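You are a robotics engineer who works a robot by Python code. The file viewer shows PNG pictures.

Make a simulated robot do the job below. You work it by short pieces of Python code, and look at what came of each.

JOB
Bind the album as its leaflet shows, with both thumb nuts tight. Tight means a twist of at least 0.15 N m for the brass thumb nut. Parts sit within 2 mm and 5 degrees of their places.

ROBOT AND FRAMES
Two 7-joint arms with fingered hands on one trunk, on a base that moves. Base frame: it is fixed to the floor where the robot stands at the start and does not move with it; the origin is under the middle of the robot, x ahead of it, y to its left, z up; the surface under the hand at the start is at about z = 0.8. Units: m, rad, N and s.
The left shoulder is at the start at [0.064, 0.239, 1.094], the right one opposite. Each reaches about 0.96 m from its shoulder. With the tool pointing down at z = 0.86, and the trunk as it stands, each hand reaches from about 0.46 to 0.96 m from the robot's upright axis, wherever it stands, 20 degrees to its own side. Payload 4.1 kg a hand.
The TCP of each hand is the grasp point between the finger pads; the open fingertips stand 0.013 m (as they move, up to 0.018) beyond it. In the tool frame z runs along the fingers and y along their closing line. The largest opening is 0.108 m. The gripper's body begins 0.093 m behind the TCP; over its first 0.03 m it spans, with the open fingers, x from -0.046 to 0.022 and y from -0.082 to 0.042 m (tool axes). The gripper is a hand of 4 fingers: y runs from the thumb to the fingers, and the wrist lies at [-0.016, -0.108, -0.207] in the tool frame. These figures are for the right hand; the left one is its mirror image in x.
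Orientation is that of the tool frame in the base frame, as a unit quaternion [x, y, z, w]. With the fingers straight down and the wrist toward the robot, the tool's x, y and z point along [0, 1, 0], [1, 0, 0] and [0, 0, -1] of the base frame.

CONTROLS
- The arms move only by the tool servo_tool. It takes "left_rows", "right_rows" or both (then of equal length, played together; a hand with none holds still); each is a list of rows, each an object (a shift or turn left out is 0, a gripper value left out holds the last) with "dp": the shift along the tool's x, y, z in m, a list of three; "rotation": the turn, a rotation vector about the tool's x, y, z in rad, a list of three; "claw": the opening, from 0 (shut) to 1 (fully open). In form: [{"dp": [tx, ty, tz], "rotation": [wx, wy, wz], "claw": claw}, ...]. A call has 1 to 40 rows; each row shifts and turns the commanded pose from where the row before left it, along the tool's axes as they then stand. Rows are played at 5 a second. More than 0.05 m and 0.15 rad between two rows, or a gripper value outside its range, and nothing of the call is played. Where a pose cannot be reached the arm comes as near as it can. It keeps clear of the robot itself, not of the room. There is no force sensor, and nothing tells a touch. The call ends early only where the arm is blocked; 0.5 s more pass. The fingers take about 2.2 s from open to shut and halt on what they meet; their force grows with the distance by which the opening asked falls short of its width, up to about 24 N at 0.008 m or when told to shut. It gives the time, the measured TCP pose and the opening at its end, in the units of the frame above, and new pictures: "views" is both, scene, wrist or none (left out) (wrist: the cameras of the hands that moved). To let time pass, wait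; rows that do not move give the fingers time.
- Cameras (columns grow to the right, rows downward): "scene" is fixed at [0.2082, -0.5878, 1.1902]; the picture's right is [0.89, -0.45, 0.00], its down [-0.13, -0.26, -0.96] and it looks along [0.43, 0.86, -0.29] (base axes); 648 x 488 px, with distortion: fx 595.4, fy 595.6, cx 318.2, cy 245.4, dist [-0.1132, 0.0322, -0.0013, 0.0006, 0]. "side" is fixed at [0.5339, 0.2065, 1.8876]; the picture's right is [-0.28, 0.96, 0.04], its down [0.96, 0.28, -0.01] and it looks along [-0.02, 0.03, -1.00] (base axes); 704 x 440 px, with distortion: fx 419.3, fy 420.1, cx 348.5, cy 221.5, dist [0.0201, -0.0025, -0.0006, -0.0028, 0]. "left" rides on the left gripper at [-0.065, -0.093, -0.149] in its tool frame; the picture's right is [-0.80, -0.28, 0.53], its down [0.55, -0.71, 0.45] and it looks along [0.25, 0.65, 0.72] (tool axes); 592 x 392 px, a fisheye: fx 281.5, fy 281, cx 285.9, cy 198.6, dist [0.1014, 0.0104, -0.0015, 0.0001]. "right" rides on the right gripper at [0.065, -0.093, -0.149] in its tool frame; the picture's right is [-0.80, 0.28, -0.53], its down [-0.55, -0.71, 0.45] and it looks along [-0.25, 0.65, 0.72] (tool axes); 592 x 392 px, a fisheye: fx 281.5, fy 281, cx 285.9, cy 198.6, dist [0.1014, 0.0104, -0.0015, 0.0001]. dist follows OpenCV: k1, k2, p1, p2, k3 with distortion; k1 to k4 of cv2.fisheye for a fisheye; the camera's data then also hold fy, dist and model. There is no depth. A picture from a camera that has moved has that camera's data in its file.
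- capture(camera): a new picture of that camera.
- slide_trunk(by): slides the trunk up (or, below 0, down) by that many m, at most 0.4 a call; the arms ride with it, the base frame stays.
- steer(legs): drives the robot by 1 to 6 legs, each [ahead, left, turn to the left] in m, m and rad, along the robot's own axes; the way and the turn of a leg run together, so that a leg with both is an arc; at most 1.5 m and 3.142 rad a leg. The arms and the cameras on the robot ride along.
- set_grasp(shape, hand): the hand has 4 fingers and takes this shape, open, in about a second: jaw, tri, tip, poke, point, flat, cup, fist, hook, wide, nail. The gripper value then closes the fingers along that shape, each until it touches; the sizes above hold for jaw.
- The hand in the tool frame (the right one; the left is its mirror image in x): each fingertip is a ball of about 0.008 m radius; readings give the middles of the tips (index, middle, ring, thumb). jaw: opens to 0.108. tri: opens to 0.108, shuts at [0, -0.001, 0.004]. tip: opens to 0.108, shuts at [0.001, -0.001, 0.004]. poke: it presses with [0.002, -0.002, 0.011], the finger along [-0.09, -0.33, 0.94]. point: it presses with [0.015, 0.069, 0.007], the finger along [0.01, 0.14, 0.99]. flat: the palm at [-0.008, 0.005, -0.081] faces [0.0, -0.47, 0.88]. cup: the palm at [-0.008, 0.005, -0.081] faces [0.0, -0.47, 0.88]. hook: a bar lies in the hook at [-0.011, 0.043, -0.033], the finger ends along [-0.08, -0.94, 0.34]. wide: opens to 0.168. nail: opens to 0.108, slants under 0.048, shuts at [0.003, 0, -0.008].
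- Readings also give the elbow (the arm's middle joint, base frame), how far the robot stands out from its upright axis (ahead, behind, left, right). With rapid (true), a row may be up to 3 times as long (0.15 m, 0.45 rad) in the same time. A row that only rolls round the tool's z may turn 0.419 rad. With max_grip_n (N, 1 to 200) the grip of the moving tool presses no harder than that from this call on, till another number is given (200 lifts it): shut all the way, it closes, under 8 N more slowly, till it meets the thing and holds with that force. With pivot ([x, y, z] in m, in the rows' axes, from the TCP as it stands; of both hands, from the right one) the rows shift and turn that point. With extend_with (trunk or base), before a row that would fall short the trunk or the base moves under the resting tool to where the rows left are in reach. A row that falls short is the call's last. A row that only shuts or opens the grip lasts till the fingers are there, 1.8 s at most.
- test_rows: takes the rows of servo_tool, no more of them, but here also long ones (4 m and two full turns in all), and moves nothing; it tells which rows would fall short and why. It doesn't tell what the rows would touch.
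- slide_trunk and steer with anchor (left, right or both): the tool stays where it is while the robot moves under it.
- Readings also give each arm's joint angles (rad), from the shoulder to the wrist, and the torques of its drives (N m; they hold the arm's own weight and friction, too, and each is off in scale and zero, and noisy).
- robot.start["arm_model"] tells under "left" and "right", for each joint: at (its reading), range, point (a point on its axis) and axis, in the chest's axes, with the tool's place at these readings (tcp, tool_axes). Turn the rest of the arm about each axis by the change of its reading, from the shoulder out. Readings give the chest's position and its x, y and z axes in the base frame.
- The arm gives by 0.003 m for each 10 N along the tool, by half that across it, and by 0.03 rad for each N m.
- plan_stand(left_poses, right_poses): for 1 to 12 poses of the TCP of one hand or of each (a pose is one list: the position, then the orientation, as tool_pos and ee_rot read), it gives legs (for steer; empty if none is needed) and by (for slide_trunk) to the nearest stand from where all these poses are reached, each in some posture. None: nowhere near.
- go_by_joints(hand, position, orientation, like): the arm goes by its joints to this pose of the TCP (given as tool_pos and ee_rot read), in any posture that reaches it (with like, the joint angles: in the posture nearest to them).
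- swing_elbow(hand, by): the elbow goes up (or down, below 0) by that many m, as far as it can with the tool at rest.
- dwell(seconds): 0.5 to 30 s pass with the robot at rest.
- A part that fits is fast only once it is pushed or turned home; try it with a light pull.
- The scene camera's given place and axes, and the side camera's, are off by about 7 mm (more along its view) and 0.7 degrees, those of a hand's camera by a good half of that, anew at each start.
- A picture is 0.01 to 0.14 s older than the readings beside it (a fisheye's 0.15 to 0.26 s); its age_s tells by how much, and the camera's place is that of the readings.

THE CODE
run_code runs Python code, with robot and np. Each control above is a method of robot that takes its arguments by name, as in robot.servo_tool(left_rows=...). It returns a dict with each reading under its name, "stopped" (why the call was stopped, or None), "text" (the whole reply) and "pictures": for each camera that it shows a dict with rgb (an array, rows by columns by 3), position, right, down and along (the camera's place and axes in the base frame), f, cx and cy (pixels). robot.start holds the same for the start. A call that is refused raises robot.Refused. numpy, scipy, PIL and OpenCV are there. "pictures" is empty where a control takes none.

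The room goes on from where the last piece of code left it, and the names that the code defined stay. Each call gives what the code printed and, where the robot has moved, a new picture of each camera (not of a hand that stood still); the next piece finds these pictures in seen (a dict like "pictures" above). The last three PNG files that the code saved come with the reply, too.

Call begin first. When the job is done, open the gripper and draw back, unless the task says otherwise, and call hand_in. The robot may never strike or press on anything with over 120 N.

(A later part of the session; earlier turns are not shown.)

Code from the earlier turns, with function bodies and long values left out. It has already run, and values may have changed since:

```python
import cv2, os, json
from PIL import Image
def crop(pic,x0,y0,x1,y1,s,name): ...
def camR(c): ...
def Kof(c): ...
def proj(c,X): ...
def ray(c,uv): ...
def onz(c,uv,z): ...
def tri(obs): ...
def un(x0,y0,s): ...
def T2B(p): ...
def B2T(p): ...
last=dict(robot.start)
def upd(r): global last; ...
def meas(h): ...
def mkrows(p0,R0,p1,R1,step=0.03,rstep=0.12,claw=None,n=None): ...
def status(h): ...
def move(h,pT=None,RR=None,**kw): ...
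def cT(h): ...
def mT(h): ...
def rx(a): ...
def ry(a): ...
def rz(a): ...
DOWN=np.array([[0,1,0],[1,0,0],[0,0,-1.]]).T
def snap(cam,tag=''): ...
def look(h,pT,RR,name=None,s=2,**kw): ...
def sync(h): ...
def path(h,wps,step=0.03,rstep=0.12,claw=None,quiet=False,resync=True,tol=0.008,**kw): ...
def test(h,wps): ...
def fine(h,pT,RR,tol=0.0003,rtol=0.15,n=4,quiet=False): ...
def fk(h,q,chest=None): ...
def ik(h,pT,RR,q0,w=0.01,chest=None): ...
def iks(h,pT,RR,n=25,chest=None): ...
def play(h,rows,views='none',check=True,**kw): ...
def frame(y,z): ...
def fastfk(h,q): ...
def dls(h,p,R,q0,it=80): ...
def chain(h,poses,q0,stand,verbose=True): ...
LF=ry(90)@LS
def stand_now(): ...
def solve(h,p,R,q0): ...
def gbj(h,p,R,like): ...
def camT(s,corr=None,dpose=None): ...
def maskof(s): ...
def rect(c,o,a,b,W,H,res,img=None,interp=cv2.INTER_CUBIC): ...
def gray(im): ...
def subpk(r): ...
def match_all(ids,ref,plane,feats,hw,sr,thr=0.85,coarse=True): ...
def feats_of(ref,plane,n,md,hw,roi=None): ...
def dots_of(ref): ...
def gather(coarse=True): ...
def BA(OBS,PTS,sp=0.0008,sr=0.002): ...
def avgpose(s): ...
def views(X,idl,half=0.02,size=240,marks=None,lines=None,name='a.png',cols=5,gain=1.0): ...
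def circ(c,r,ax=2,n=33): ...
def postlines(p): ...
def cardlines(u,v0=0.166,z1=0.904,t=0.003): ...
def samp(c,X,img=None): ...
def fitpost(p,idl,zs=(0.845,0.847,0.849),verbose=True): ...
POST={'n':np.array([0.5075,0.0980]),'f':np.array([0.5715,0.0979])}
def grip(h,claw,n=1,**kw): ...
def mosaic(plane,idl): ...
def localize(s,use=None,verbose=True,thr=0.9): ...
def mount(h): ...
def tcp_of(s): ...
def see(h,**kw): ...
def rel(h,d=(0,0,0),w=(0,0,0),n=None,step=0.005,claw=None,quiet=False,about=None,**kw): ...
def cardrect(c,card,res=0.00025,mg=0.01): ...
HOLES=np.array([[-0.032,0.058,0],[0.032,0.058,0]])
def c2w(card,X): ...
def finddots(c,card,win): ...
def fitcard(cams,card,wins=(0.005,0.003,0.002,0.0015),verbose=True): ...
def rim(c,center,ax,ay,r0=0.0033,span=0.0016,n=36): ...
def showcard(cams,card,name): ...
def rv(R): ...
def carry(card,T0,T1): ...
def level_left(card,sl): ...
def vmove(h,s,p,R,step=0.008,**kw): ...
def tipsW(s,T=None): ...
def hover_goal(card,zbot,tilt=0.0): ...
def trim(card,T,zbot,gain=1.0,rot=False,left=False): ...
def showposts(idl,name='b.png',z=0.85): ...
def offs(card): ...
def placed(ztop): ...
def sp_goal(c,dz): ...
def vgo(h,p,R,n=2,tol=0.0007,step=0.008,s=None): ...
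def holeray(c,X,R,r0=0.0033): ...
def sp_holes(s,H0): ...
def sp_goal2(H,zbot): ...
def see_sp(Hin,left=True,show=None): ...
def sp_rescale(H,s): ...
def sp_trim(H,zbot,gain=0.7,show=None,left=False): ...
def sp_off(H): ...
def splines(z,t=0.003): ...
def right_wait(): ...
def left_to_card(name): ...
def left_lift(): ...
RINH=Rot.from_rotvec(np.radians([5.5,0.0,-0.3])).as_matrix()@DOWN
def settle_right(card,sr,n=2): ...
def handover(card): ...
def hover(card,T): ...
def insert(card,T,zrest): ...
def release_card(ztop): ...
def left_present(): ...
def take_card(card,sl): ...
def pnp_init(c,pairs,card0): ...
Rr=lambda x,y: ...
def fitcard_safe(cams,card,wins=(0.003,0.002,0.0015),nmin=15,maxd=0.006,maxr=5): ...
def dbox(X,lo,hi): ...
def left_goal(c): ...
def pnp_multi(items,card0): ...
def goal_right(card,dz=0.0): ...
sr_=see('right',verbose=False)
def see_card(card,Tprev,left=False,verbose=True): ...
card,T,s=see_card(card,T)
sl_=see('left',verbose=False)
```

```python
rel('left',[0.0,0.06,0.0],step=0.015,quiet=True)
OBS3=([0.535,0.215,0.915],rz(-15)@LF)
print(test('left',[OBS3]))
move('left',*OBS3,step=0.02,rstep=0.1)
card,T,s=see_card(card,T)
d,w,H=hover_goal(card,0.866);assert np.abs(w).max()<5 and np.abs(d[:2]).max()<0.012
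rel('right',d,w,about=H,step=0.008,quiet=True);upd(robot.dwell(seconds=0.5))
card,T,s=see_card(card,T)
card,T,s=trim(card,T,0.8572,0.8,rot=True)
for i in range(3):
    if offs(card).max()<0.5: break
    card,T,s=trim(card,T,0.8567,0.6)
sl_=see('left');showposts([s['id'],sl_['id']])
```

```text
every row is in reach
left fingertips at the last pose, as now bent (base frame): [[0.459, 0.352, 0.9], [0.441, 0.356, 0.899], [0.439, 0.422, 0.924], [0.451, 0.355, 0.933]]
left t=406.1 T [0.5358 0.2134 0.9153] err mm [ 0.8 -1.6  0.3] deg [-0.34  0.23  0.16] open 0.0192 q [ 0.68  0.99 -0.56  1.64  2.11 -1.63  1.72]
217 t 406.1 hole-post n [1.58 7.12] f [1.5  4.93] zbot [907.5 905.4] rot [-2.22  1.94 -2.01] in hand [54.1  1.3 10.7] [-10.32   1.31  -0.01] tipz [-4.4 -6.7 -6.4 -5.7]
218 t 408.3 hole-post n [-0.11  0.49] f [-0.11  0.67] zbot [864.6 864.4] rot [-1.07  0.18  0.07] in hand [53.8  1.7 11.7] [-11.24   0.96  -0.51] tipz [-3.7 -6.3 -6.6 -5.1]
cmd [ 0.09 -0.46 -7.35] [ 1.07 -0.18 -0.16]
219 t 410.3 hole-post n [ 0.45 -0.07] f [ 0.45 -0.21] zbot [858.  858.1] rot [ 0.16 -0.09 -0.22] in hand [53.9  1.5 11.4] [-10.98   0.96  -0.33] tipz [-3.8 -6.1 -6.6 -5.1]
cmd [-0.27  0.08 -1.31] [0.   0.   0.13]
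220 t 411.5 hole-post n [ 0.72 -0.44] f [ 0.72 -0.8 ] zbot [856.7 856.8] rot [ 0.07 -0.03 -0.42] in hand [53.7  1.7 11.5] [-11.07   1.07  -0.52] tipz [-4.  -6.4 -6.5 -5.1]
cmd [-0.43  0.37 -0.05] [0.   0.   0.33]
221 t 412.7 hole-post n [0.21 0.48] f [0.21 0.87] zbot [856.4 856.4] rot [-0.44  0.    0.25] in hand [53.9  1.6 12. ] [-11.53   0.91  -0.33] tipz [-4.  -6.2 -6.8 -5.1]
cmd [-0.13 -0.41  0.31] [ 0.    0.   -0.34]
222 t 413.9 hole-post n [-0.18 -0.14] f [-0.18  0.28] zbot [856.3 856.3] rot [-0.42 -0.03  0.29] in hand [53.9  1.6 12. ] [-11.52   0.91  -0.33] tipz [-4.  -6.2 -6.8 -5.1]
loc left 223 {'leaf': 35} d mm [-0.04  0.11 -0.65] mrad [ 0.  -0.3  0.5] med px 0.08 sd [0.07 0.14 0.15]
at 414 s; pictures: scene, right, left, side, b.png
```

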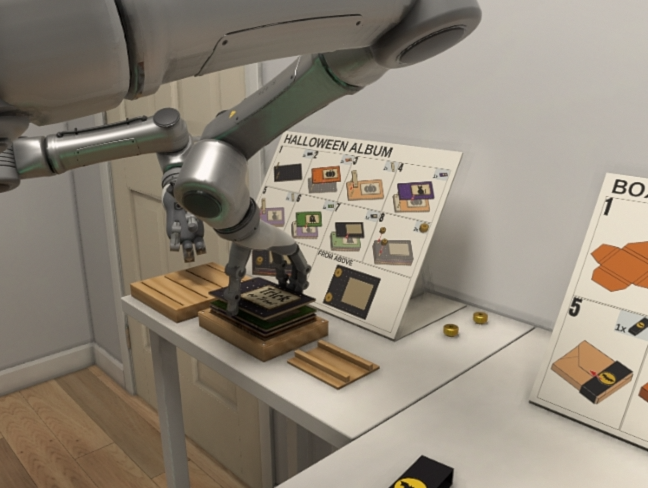

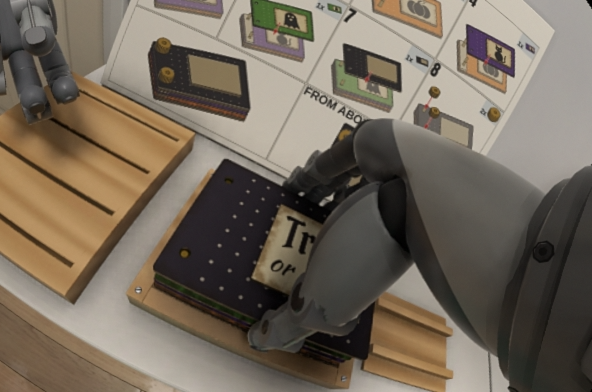

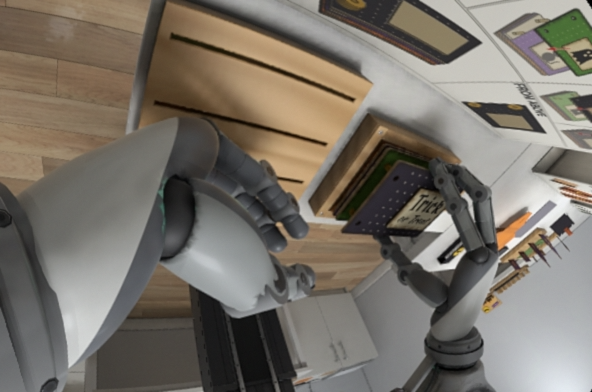

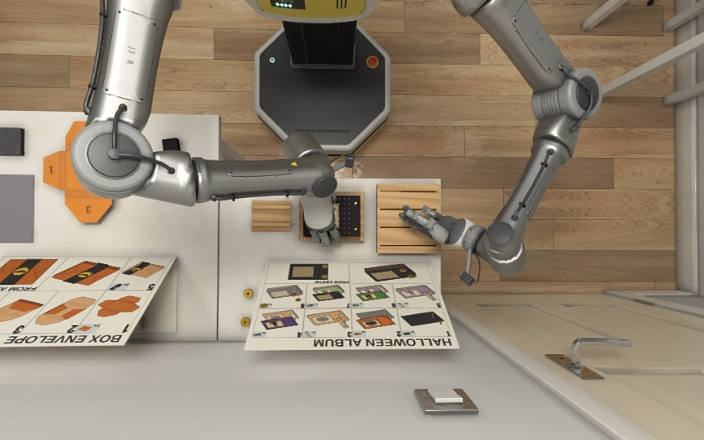

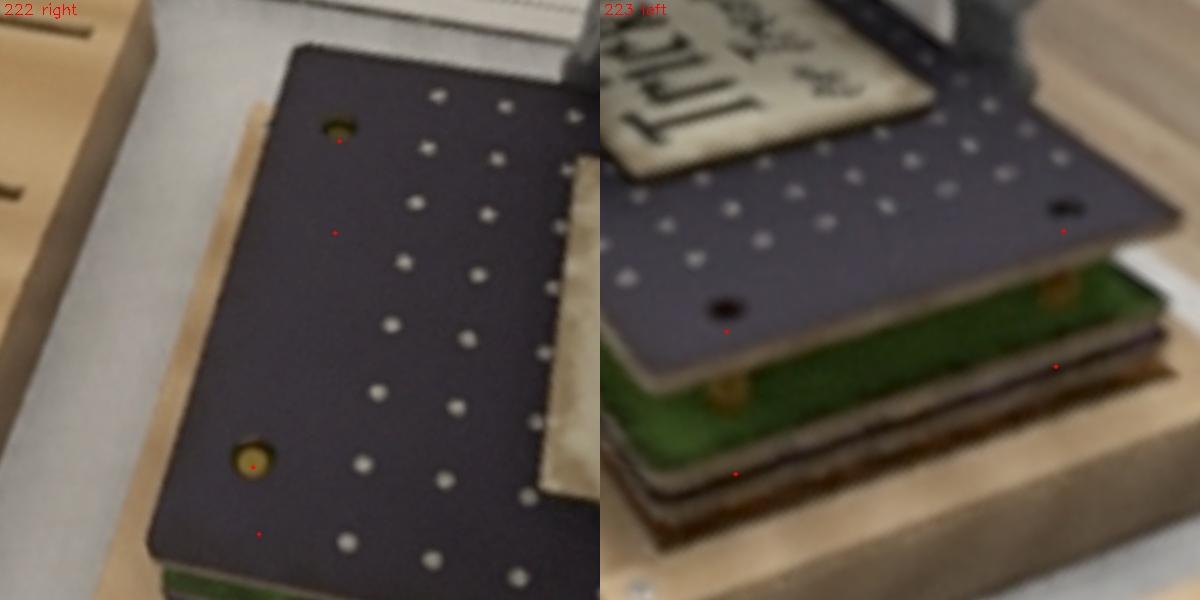

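```python
card,T,s=trim(card,T,0.8512,0.5)
zb=c2w(card,HOLES-[0,0,0.0025])[:,2]
if zb.max()<0.8527: card,T,s=trim(card,T,0.848,0.5)
sl_=see('left');showposts([s['id'],sl_['id']])
```

```text
cmd [ 0.09 -0.03 -5.08] [ 0.    0.   -0.38]
224 t 415.6 hole-post n [-0.64  1.07] f [-0.65  0.6 ] zbot [851.2 851.1] rot [-0.88  0.12 -0.5 ] in hand [53.7  1.8 12.4] [-11.93   1.1   -0.54] tipz [-3.9 -5.5 -7.  -5.2]
cmd [ 0.32 -0.42 -3.12] [0.   0.   0.41]
225 t 417.2 hole-post n [0.43 0.57] f [0.43 0.38] zbot [847.8 847.9] rot [-1.38 -0.1  -0.26] in hand [53.7  1.5 12.9] [-12.4    1.02  -0.4 ] tipz [-2.9 -5.6 -7.2 -5.2]
loc left 226 {'leaf': 33} d mm [-0.04  0.19 -0.6 ] mrad [-1.2 -0.1  0.5] med px 0.08 sd [0.08 0.14 0.16]
at 417 s; pictures: scene, right, left, side, b.png
```

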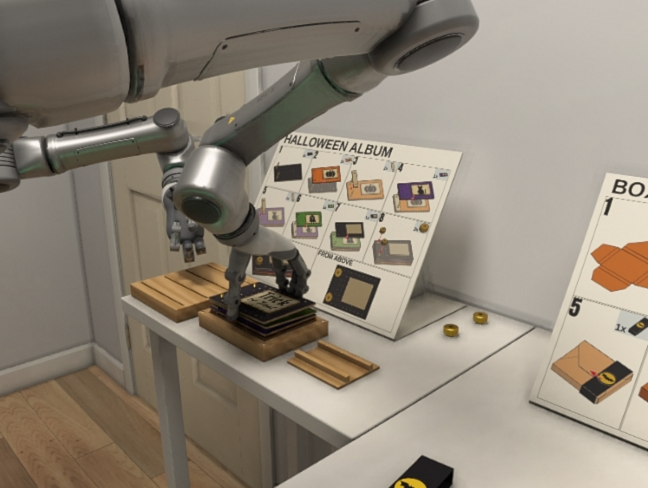

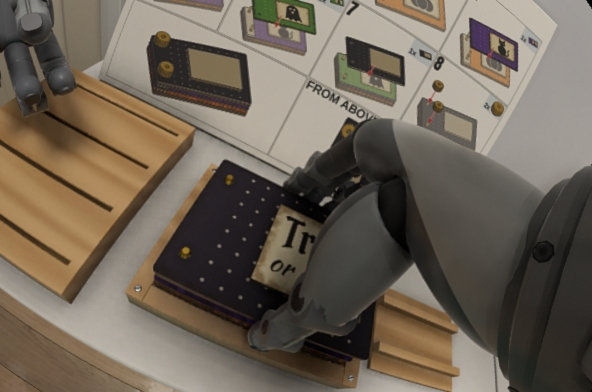

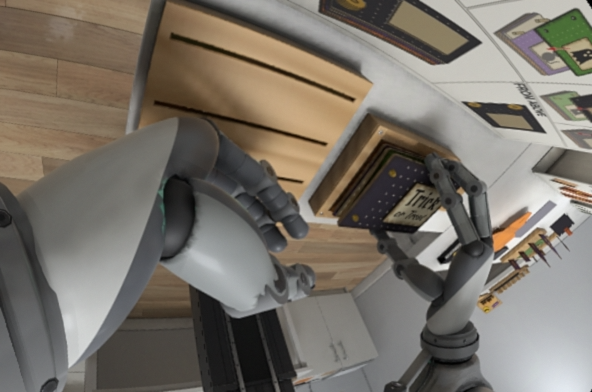

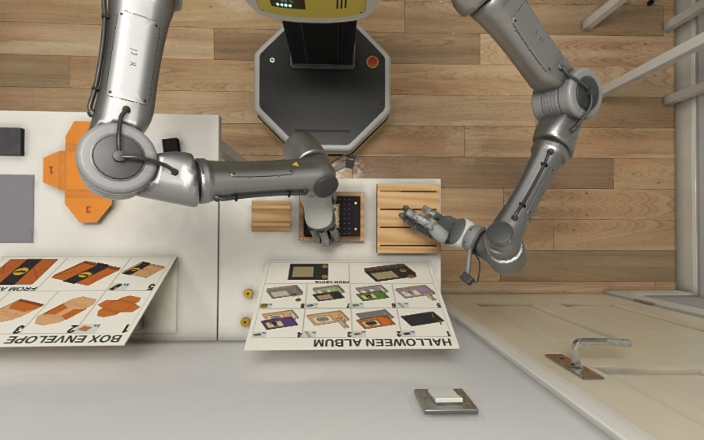

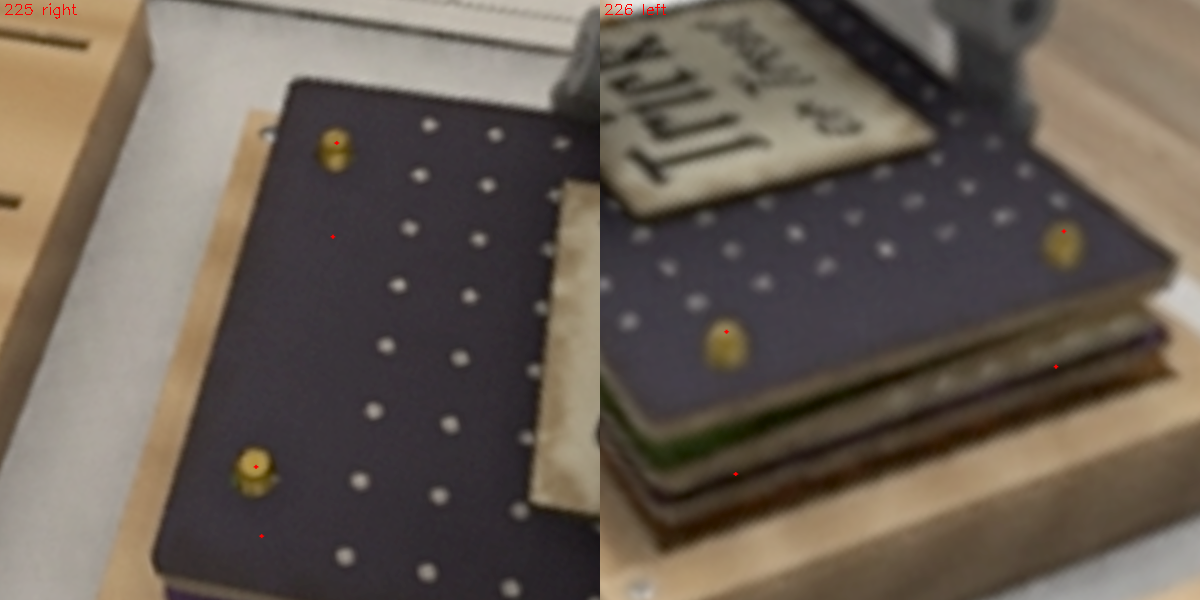

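```python
grip('right',1.0,2)
rel('right',[0,0,0.04],step=0.006,quiet=True)
move('right',[0.54,-0.02,0.91],DOWN,step=0.02,quiet=True);upd(robot.dwell(seconds=0.5))
s=see('right');sl_=see('left');sc=snap('scene')
card=fitcard([camT(s)],(np.array([0.5395,0.04,0.8445]),np.eye(3)))
views([0.54,0.098,0.838],[sl_['id']],0.06,900,name='a.png',gain=1.2)
views([0.54,0.04,0.838],[s['id'],sc['id']],0.10,700,name='b.png',gain=1.2)
```

```text
right open 0.1042 tips [[9.4, 61.0, 2.8], [-9.9, 61.7, 4.2], [-27.2, 62.4, 0.8], [-7.4, -61.1, 1.6]]
loc right 227 {'leaf': 77, 'scr': 2} d mm [ 0.65 -0.05 -0.79] mrad [0.5 0.1 0.2] med px 0.05 sd [0.07 0.1  0.14]
loc left 228 {'leaf': 35} d mm [ 0.07  0.38 -0.71] mrad [-1.1 -0.3  1.1] med px 0.09 sd [0.08 0.14 0.16]
card [0.54   0.0403 0.8438] rot deg [ 0.22 -0.08  0.72] n [30] med px 0.07 sd [0.06 0.03 0.15]
at 422 s; pictures: scene, right, side, a.png, b.png
```

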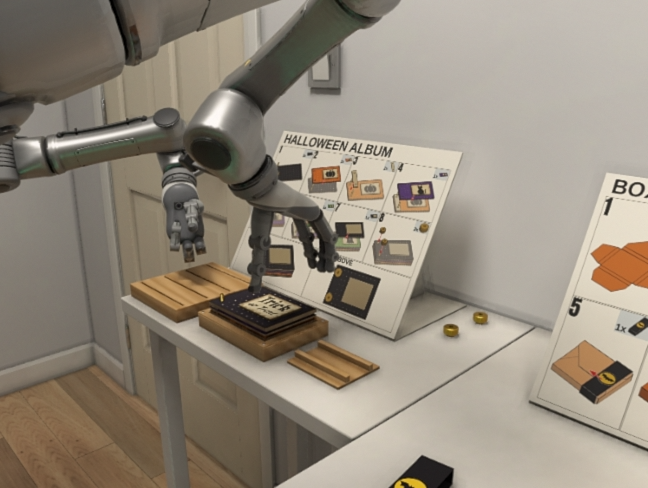

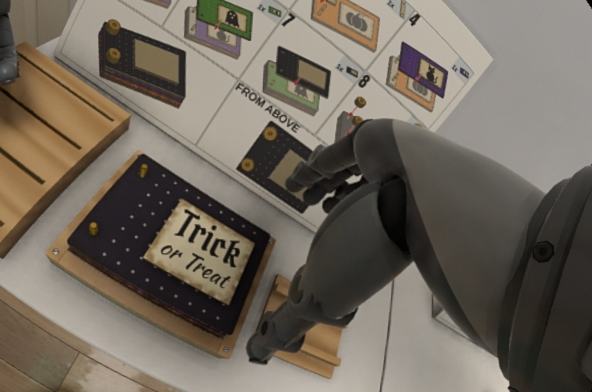

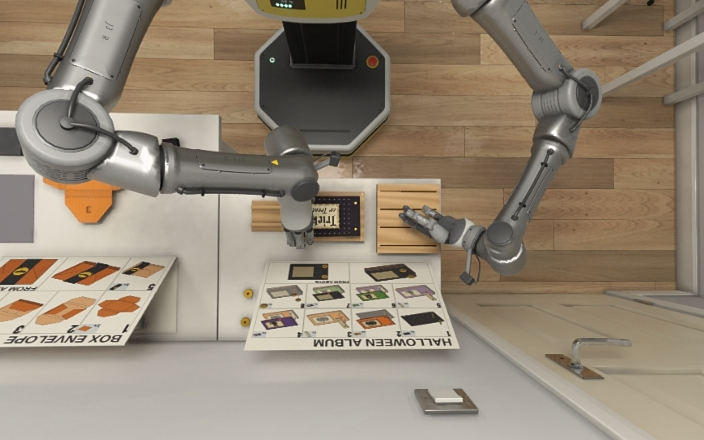

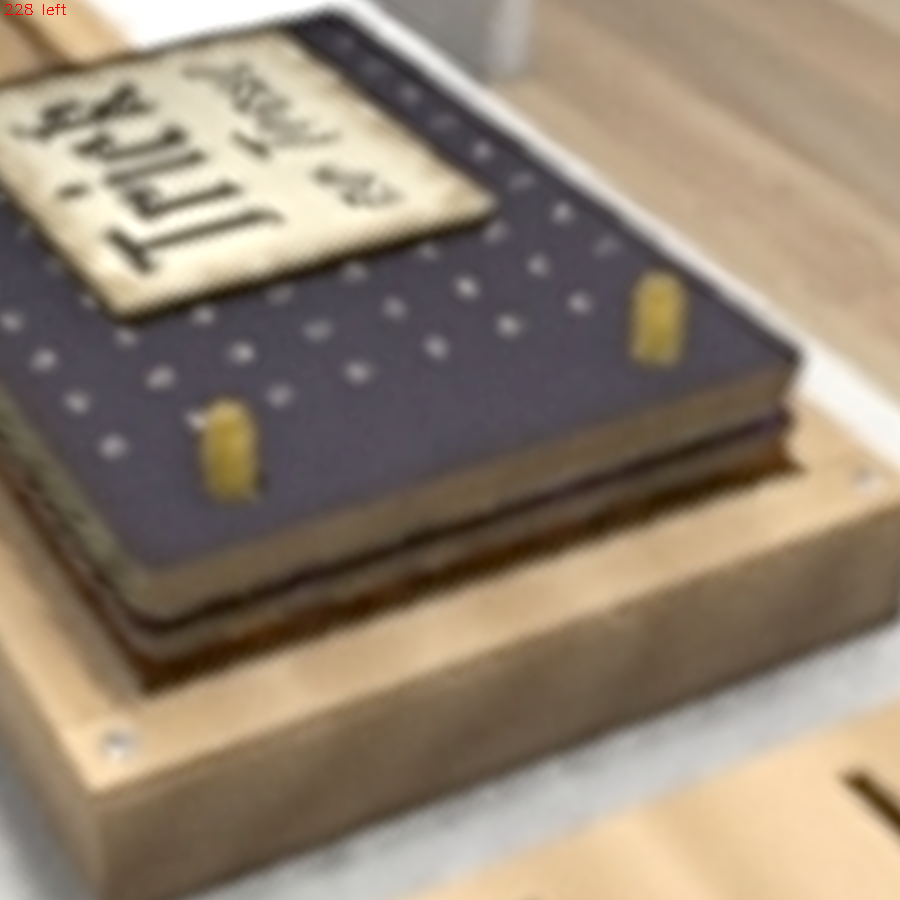

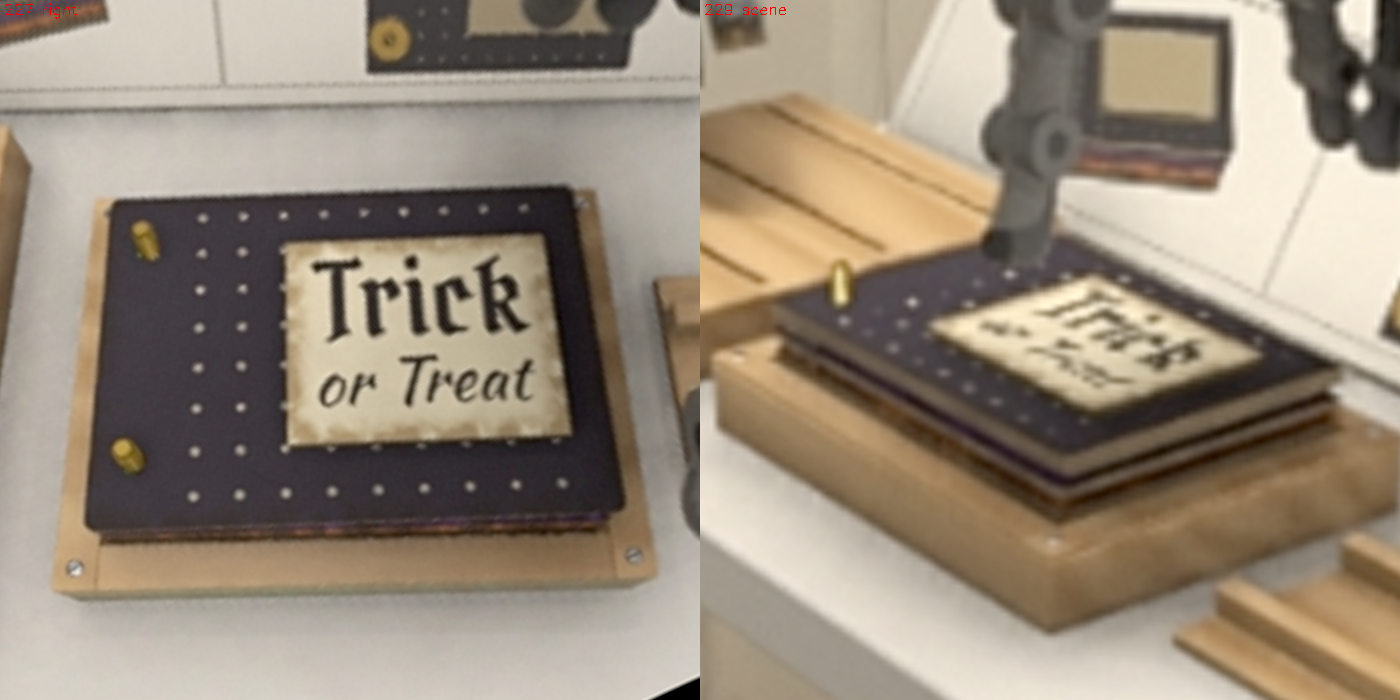

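```python
LAY={'orange':0.8284,'purple':0.8344,'green':0.8406,'cover':0.8438}
move('right',[0.54,-0.12,0.90],rz(25)@ry(-10)@DOWN,step=0.02);upd(robot.dwell(seconds=0.5));sa=see('right')
move('right',[0.60,-0.11,0.90],rz(0)@ry(10)@DOWN,step=0.02);upd(robot.dwell(seconds=0.5));sb=see('right')
def outline(z,c=(0.5395,0.04)): return np.array([[c[0]+a*.05,c[1]+b*.07,z] for a,b in((1,1),(1,-1),(-1,-1),(-1,1),(1,1))])
ims=[]
for s_ in(sa,sb):
    for X_ in([0.4895,-0.03,0.835],[0.5895,-0.03,0.835]):
        views(X_,[s_['id']],0.016,380,name='t.png',gain=1.5,marks=[[X_[0],X_[1],z] for z in list(LAY.values())+[0.8254]]);ims.append(np.array(Image.open('t.png')))
os.remove('t.png');Image.fromarray(np.hstack(ims)).save('a.png')
# near face and right face, unrolled
f1=rect(camT(sa),[0.4895,0.12,0.85],[0,-1,0],[0,0,-1],1280,240,0.000125);f2=rect(camT(sa),[0.48,-0.03,0.85],[1,0,0],[0,0,-1],1280,240,0.000125)
for f_ in(f1,f2):
    for z in list(LAY.values())+[0.8254]:
        for x in range(0,1280,160): cv2.line(f_,(x,int((0.85-z)/.000125)),(x+15,int((0.85-z)/.000125)),(0,255,255),1)
Image.fromarray((255*(np.vstack([f1,f2])/255.)**0.6).astype(np.uint8)).save('b.png')
```

```text
right t=424.1 T [ 0.539  -0.1236  0.8988] err mm [-1.  -3.6 -1.2] deg [-0.12 -0.06 -0.11] open 0.1042 q [ 1.78  1.02 -1.96  2.25 -2.63  0.82 -1.4 ]
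loc right 230 {'leaf': 94} d mm [ 0.11  0.38 -0.01] mrad [0.2 0.5 0.5] med px 0.05 sd [0.13 0.09 0.17]
right t=426.1 T [ 0.6002 -0.1076  0.9009] err mm [0.2 2.4 0.9] deg [-0.03  0.01 -0.01] open 0.1042 q [ 1.9   0.79 -2.08  1.76 -1.78  0.77 -1.67]
loc right 231 {'leaf': 42, 'scr': 1} d mm [-0.52 -0.66  0.35] mrad [-0.8  1.1  0.4] med px 0.06 sd [0.08 0.07 0.13]
at 427 s; pictures: scene, right, side, a.png, b.png
```

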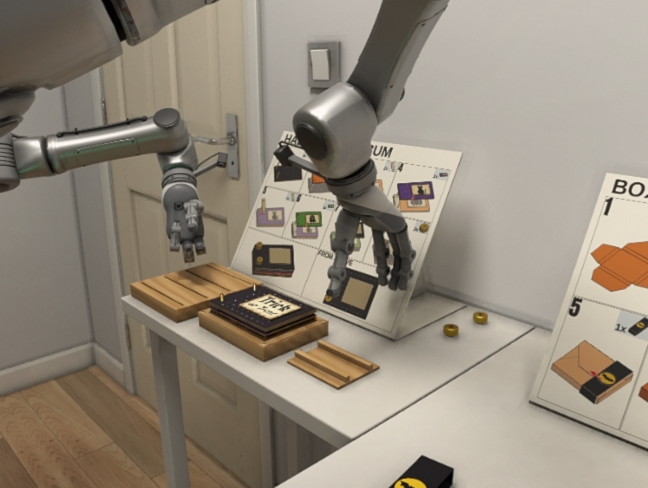

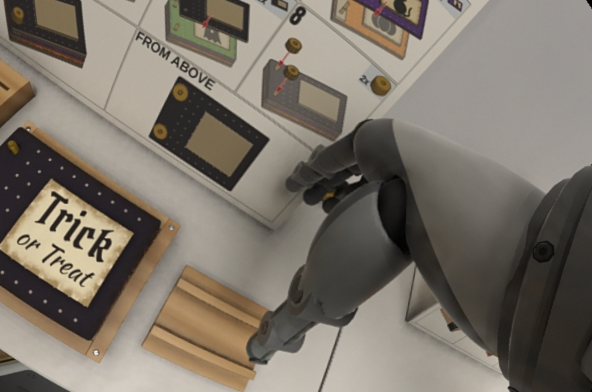

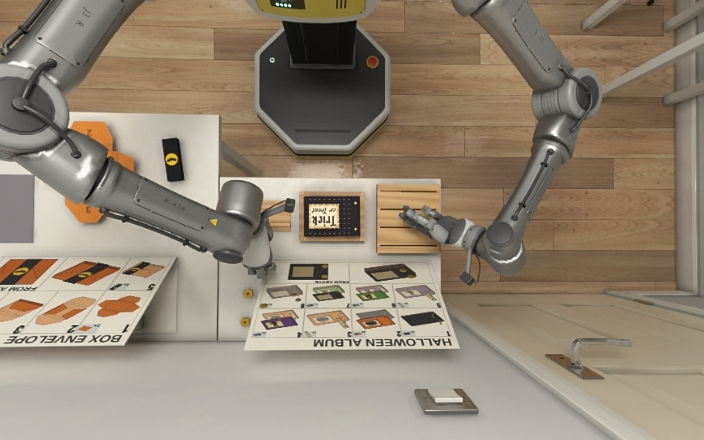

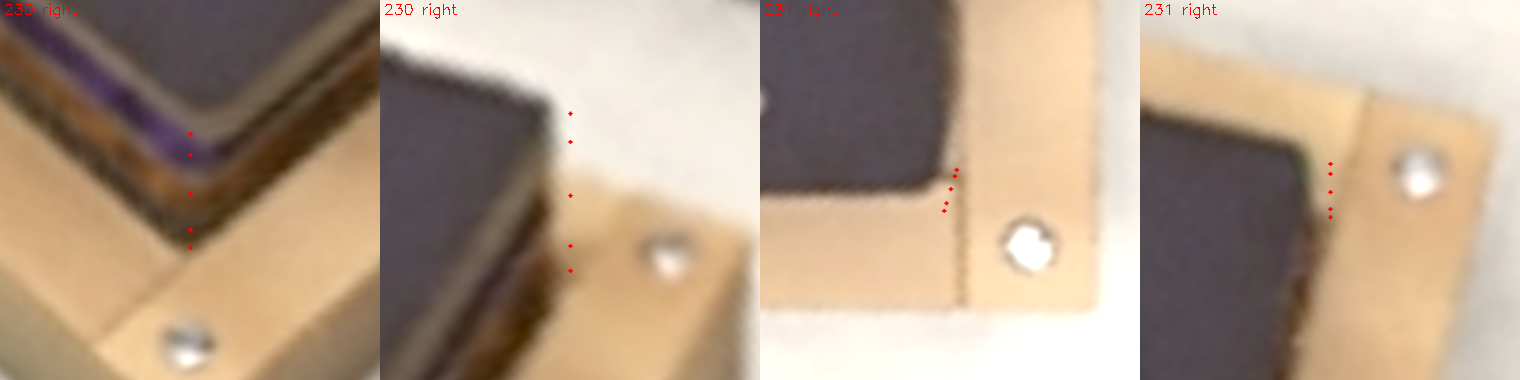

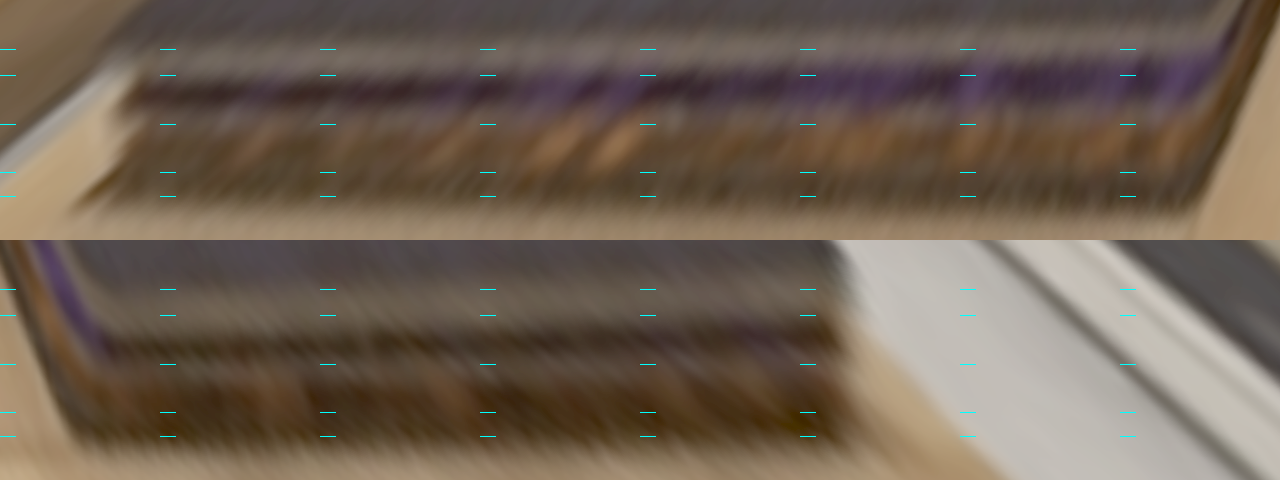

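```python
move('right',[0.54,0.0,0.885],RINH,step=0.02)
r=upd(robot.set_grasp(shape='wide',hand='right'));print(r['right_fingertips'],r['right_opening'])
grip('right',0.60,2);tp100=np.array(last['right_fingertips']);grip('right',0.70,2)
```

```text
right t=428.5 T [ 0.5401 -0.0007  0.8846] err mm [ 0.1 -0.7 -0.4] deg [-0.25  0.06 -0.01] open 0.1042 q [ 1.9   0.57 -1.94  1.97 -2.18  1.01 -1.01]
[[0.0087, 0.0888, -0.0186], [-0.01, 0.0914, -0.0174], [-0.028, 0.0908, -0.0206], [-0.0095, -0.0904, -0.0162]] 0.1637
right open 0.1025 tips [[8.5, 57.7, 5.1], [-10.3, 58.0, 4.5], [-27.6, 59.1, 0.1], [-7.1, -58.7, 3.4]]
right open 0.1181 tips [[9.1, 66.0, 1.0], [-9.7, 66.5, 0.7], [-27.0, 67.0, -1.8], [-7.3, -65.3, -0.8]]
at 433 s; pictures: scene, right, side
```

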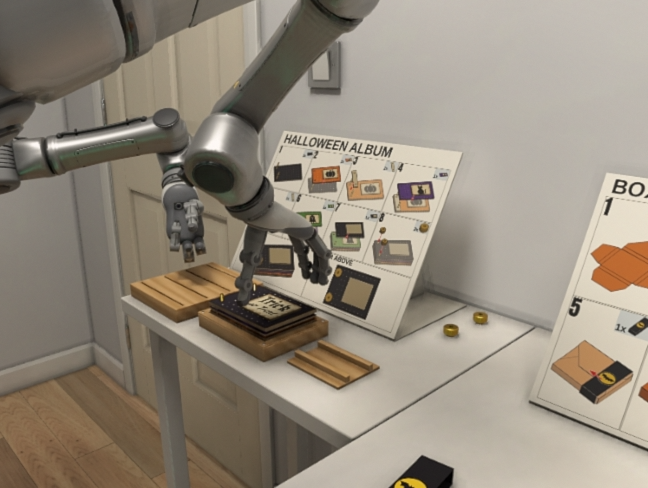

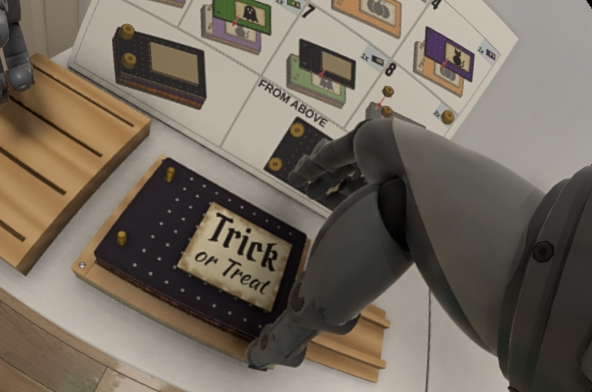

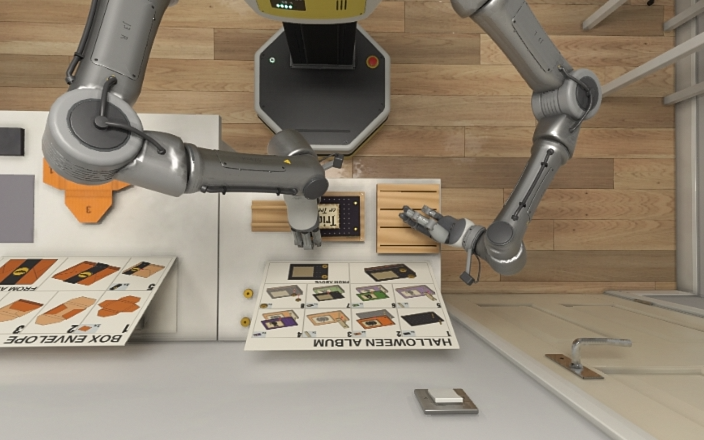

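```python
pj=np.array([0.5395,0.0,0.8397])-RINH@np.array([-0.008,0.0003,0.0036])
s=vgo('right',pj,RINH,n=3,step=0.006,tol=0.0006)
grip('right',0.555,1,max_grip_n=5);grip('right',0.555,3)
s=see('right');card=fitcard([camT(s)],card,wins=(0.003,0.002));print(np.round(tipsW(s)*1000,1))
```

```text
vgo off mm [-0.63 -0.72 -0.14] deg [ 0.18 -0.13  0.06]
right open 0.0973 tips [[9.4, 54.1, 4.3], [-9.6, 53.9, 4.2], [-27.9, 54.0, 0.1], [-7.3, -58.9, 2.8]]
right open 0.0992 tips [[9.4, 54.1, 4.3], [-9.6, 53.9, 4.2], [-27.9, 54.0, 0.1], [-6.5, -59.9, 1.5]]
loc right 236 {'leaf': 55, 'scr': 1} d mm [-0.29 -0.21  0.13] mrad [ 0.8  0.2 -0.9] med px 0.05 sd [0.09 0.1  0.13]
card [0.5379 0.0405 0.8444] rot deg [ 0.38 -1.02 -0.69] n [27] med px 0.08 sd [0.06 0.02 0.11]
[[593.4  16.5 840.6]
 [593.1  -2.4 838.9]
 [593.1 -21.  841.2]
 [479.3   1.  842.1]]
at 440 s; pictures: scene, right, side
```

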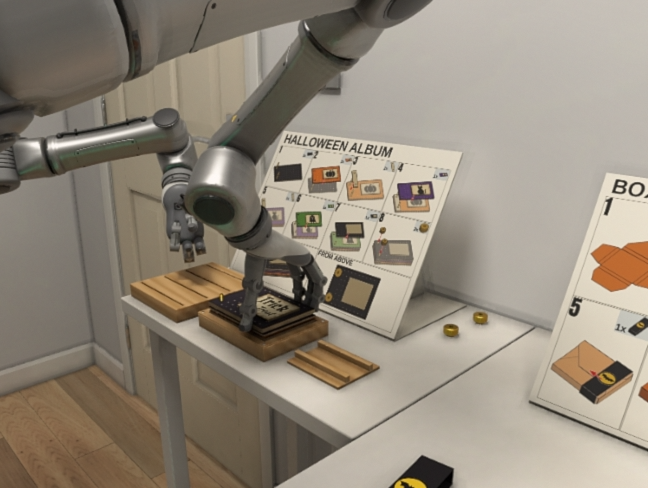

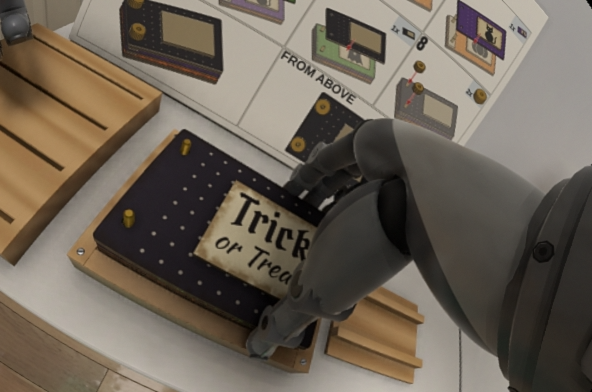

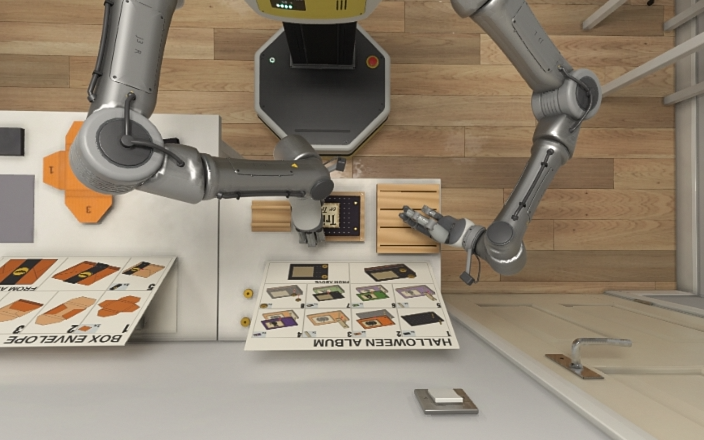

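```python
for i in range(4):
    e=0.5395-c2w(card,[0,-0.04,0])[0,0]
    if abs(e)<0.0004: break
    rel('right',[np.clip(0.8*e,-0.0015,0.0015),0,0],n=2,quiet=True);upd(robot.dwell(seconds=0.5))
    s=see('right',verbose=False);card=fitcard([camT(s)],card,wins=(0.003,0.002));print(np.round(tipsW(s)[:,0]*1000,1),last['right_opening'])
```

```text
card [0.5384 0.0401 0.8446] rot deg [ 0.31 -0.99 -0.69] n [27] med px 0.08 sd [0.06 0.02 0.11]
[593.9 594.  594.  480.2] 0.0998
card [0.5393 0.0401 0.844 ] rot deg [ 0.13 -0.06 -0.49] n [27] med px 0.06 sd [0.06 0.02 0.11]
[595.2 595.3 594.  480.9] 0.1008
card [0.5389 0.0398 0.8442] rot deg [ 0.17 -0.44 -0.55] n [27] med px 0.06 sd [0.06 0.02 0.11]
[594.8 594.9 594.1 482.3] 0.1002
card [0.5395 0.04   0.8444] rot deg [ 0.28 -0.78 -0.22] n [27] med px 0.06 sd [0.06 0.02 0.11]
[594.9 595.7 596.  483.2] 0.099
at 446 s; pictures: scene, side
```

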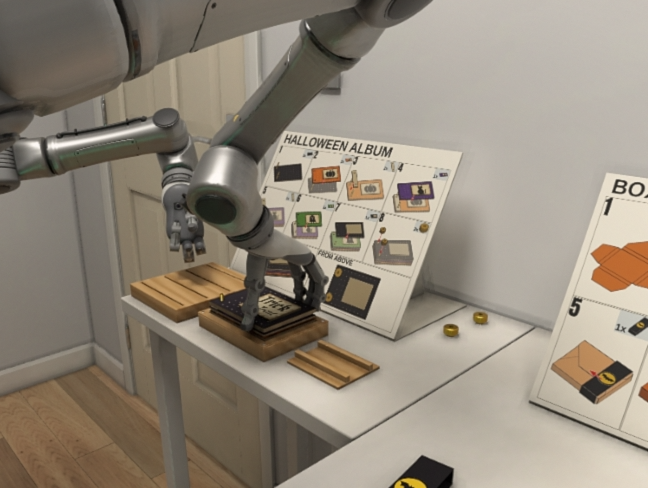

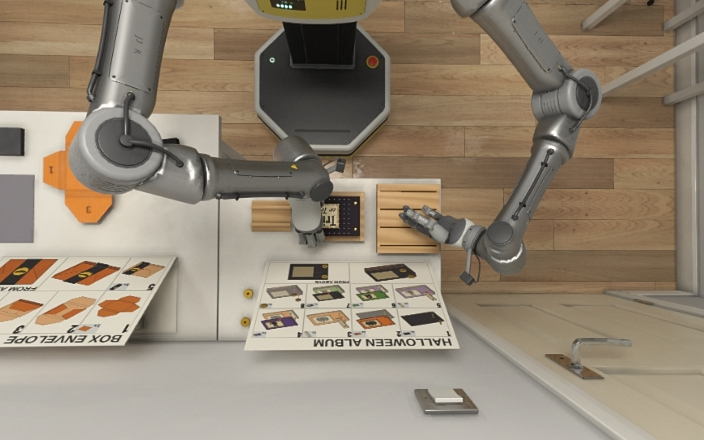

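```python
grip('right',0.72,2)
rel('right',[0,0,0.04],step=0.006,quiet=True)
def edgecheck():
    move('right',[0.54,-0.12,0.90],rz(25)@ry(-10)@DOWN,step=0.02,quiet=True);upd(robot.dwell(seconds=0.5));sa=see('right')
    c=fitcard([camT(sa)],card,wins=(0.003,0.002))
    views([0.4895,-0.03,0.835],[sa['id']],0.02,600,name='a.png',gain=1.5,marks=[[0.4895,-0.03,z] for z in list(LAY.values())+[0.8254]])
    f1=rect(camT(sa),[0.4895,0.12,0.85],[0,-1,0],[0,0,-1],1280,240,0.000125);f2=rect(camT(sa),[0.48,-0.03,0.85],[1,0,0],[0,0,-1],1280,240,0.000125)
    for f_ in(f1,f2):
        for z in list(LAY.values())+[0.8254]:
            for x in range(0,1280,160): cv2.line(f_,(x,int((0.85-z)/.000125)),(x+15,int((0.85-z)/.000125)),(0,255,255),1)
    Image.fromarray((255*(np.vstack([f1,f2])/255.)**0.6).astype(np.uint8)).save('b.png');return c
card=edgecheck()
```

```text
right open 0.122 tips [[9.6, 66.1, -0.3], [-9.9, 69.1, 1.6], [-27.3, 69.2, -2.3], [-7.2, -68.4, -1.6]]
loc right 241 {'leaf': 95} d mm [-0.12 -0.4  -0.64] mrad [-0.   0.4  0.5] med px 0.05 sd [0.13 0.09 0.17]
card [0.54   0.0402 0.8435] rot deg [ 0.08 -0.09 -0.27] n [30] med px 0.08 sd [0.1  0.13 0.15]
at 452 s; pictures: scene, right, left, side, a.png, b.png
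```

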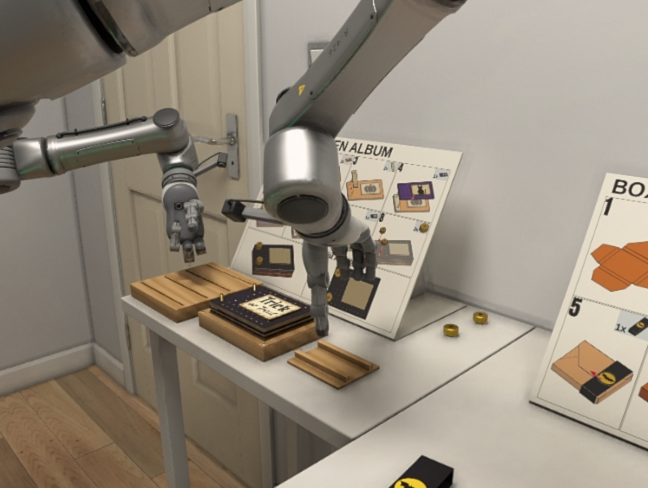

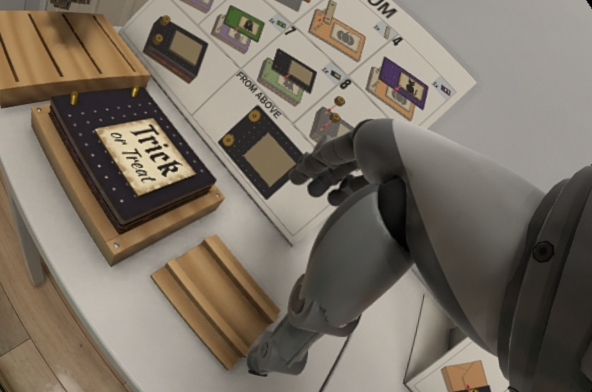

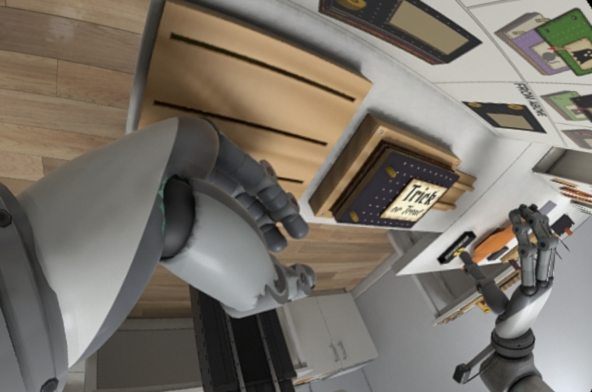

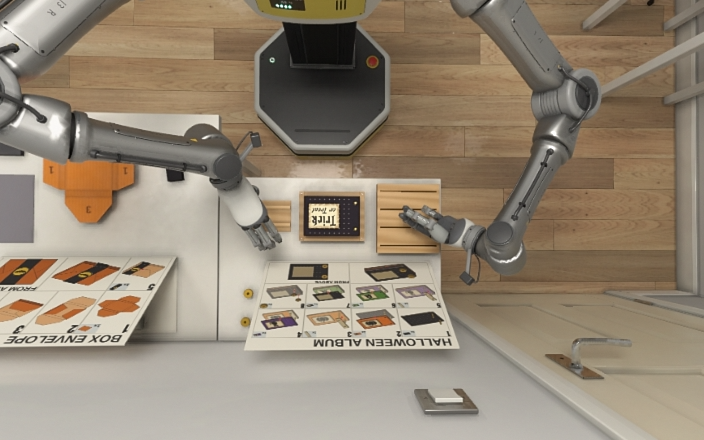

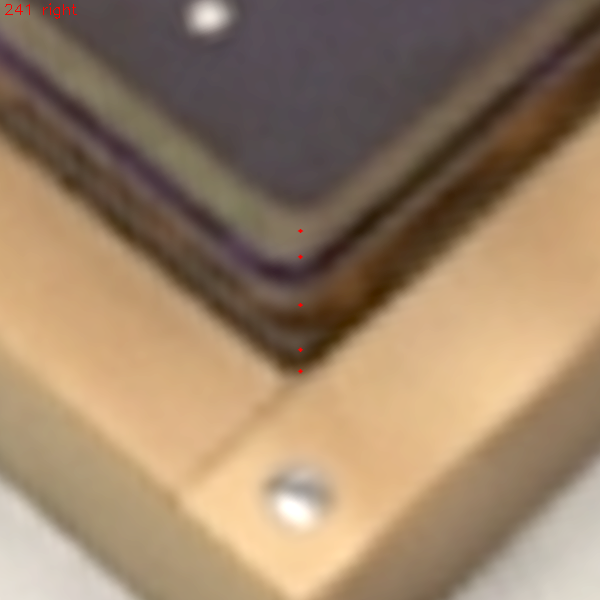

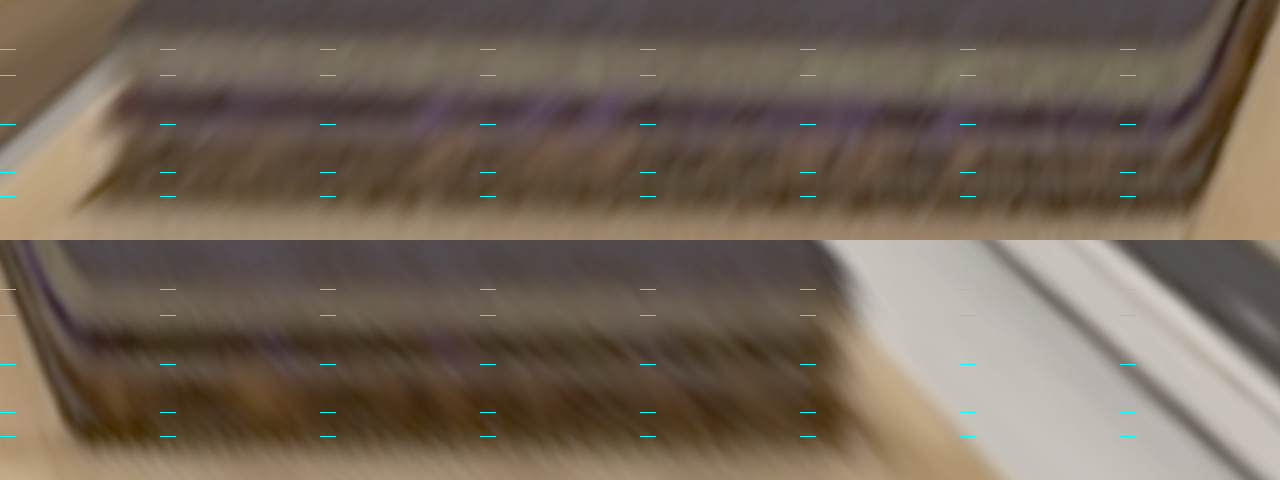

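```python
move('right',[0.58,-0.21,0.90],rz(10)@DOWN,step=0.02,quiet=True)
r=upd(robot.set_grasp(shape='tri',hand='right'));grip('right',0.33,2);grip('right',0.33,1)
n1=look('right',[0.68,-0.225,0.85],rz(15)@DOWN,'a.png');localize(n1)
n2=look('right',[0.735,-0.215,0.865],rz(10)@ry(5)@DOWN,'b.png');localize(n2)
```

```text
right open 0.0358 tips [[9.1, 26.0, 3.7], [-9.3, 25.6, 4.5], [-27.8, -8.3, -59.9], [-2.0, -24.8, 3.6]]
right open 0.0363 tips [[9.1, 26.0, 3.7], [-9.3, 25.6, 4.5], [-27.8, -8.3, -59.9], [-1.9, -26.4, 3.5]]
right t=459.1 T [ 0.681  -0.2246  0.8484] err mm [ 1.   0.4 -1.6] deg [-0.24  0.41 -0.07] open 0.0364 q [ 1.73  0.96 -2.16  1.57 -1.9   0.37 -2.1 ]
loc right 242 {'leaf': 10} d mm [-0.48  0.78  0.91] mrad [0.7 0.  0.6] med px 0.10 sd [0.24 0.13 0.18]
right t=460.5 T [ 0.7332 -0.2138  0.8662] err mm [-1.8  1.2  1.2] deg [0.2  0.15 0.5 ] open 0.0364 q [ 1.67  0.9  -2.07  1.32 -1.45  0.5  -2.52]
loc right 243 {'leaf': 9} d mm [ 0.03  1.17 -0.45] mrad [ 0.4 -0.1 -0.3] med px 0.06 sd [0.15 0.1  0.16]
at 461 s; pictures: scene, right, side, a.png, b.png
```

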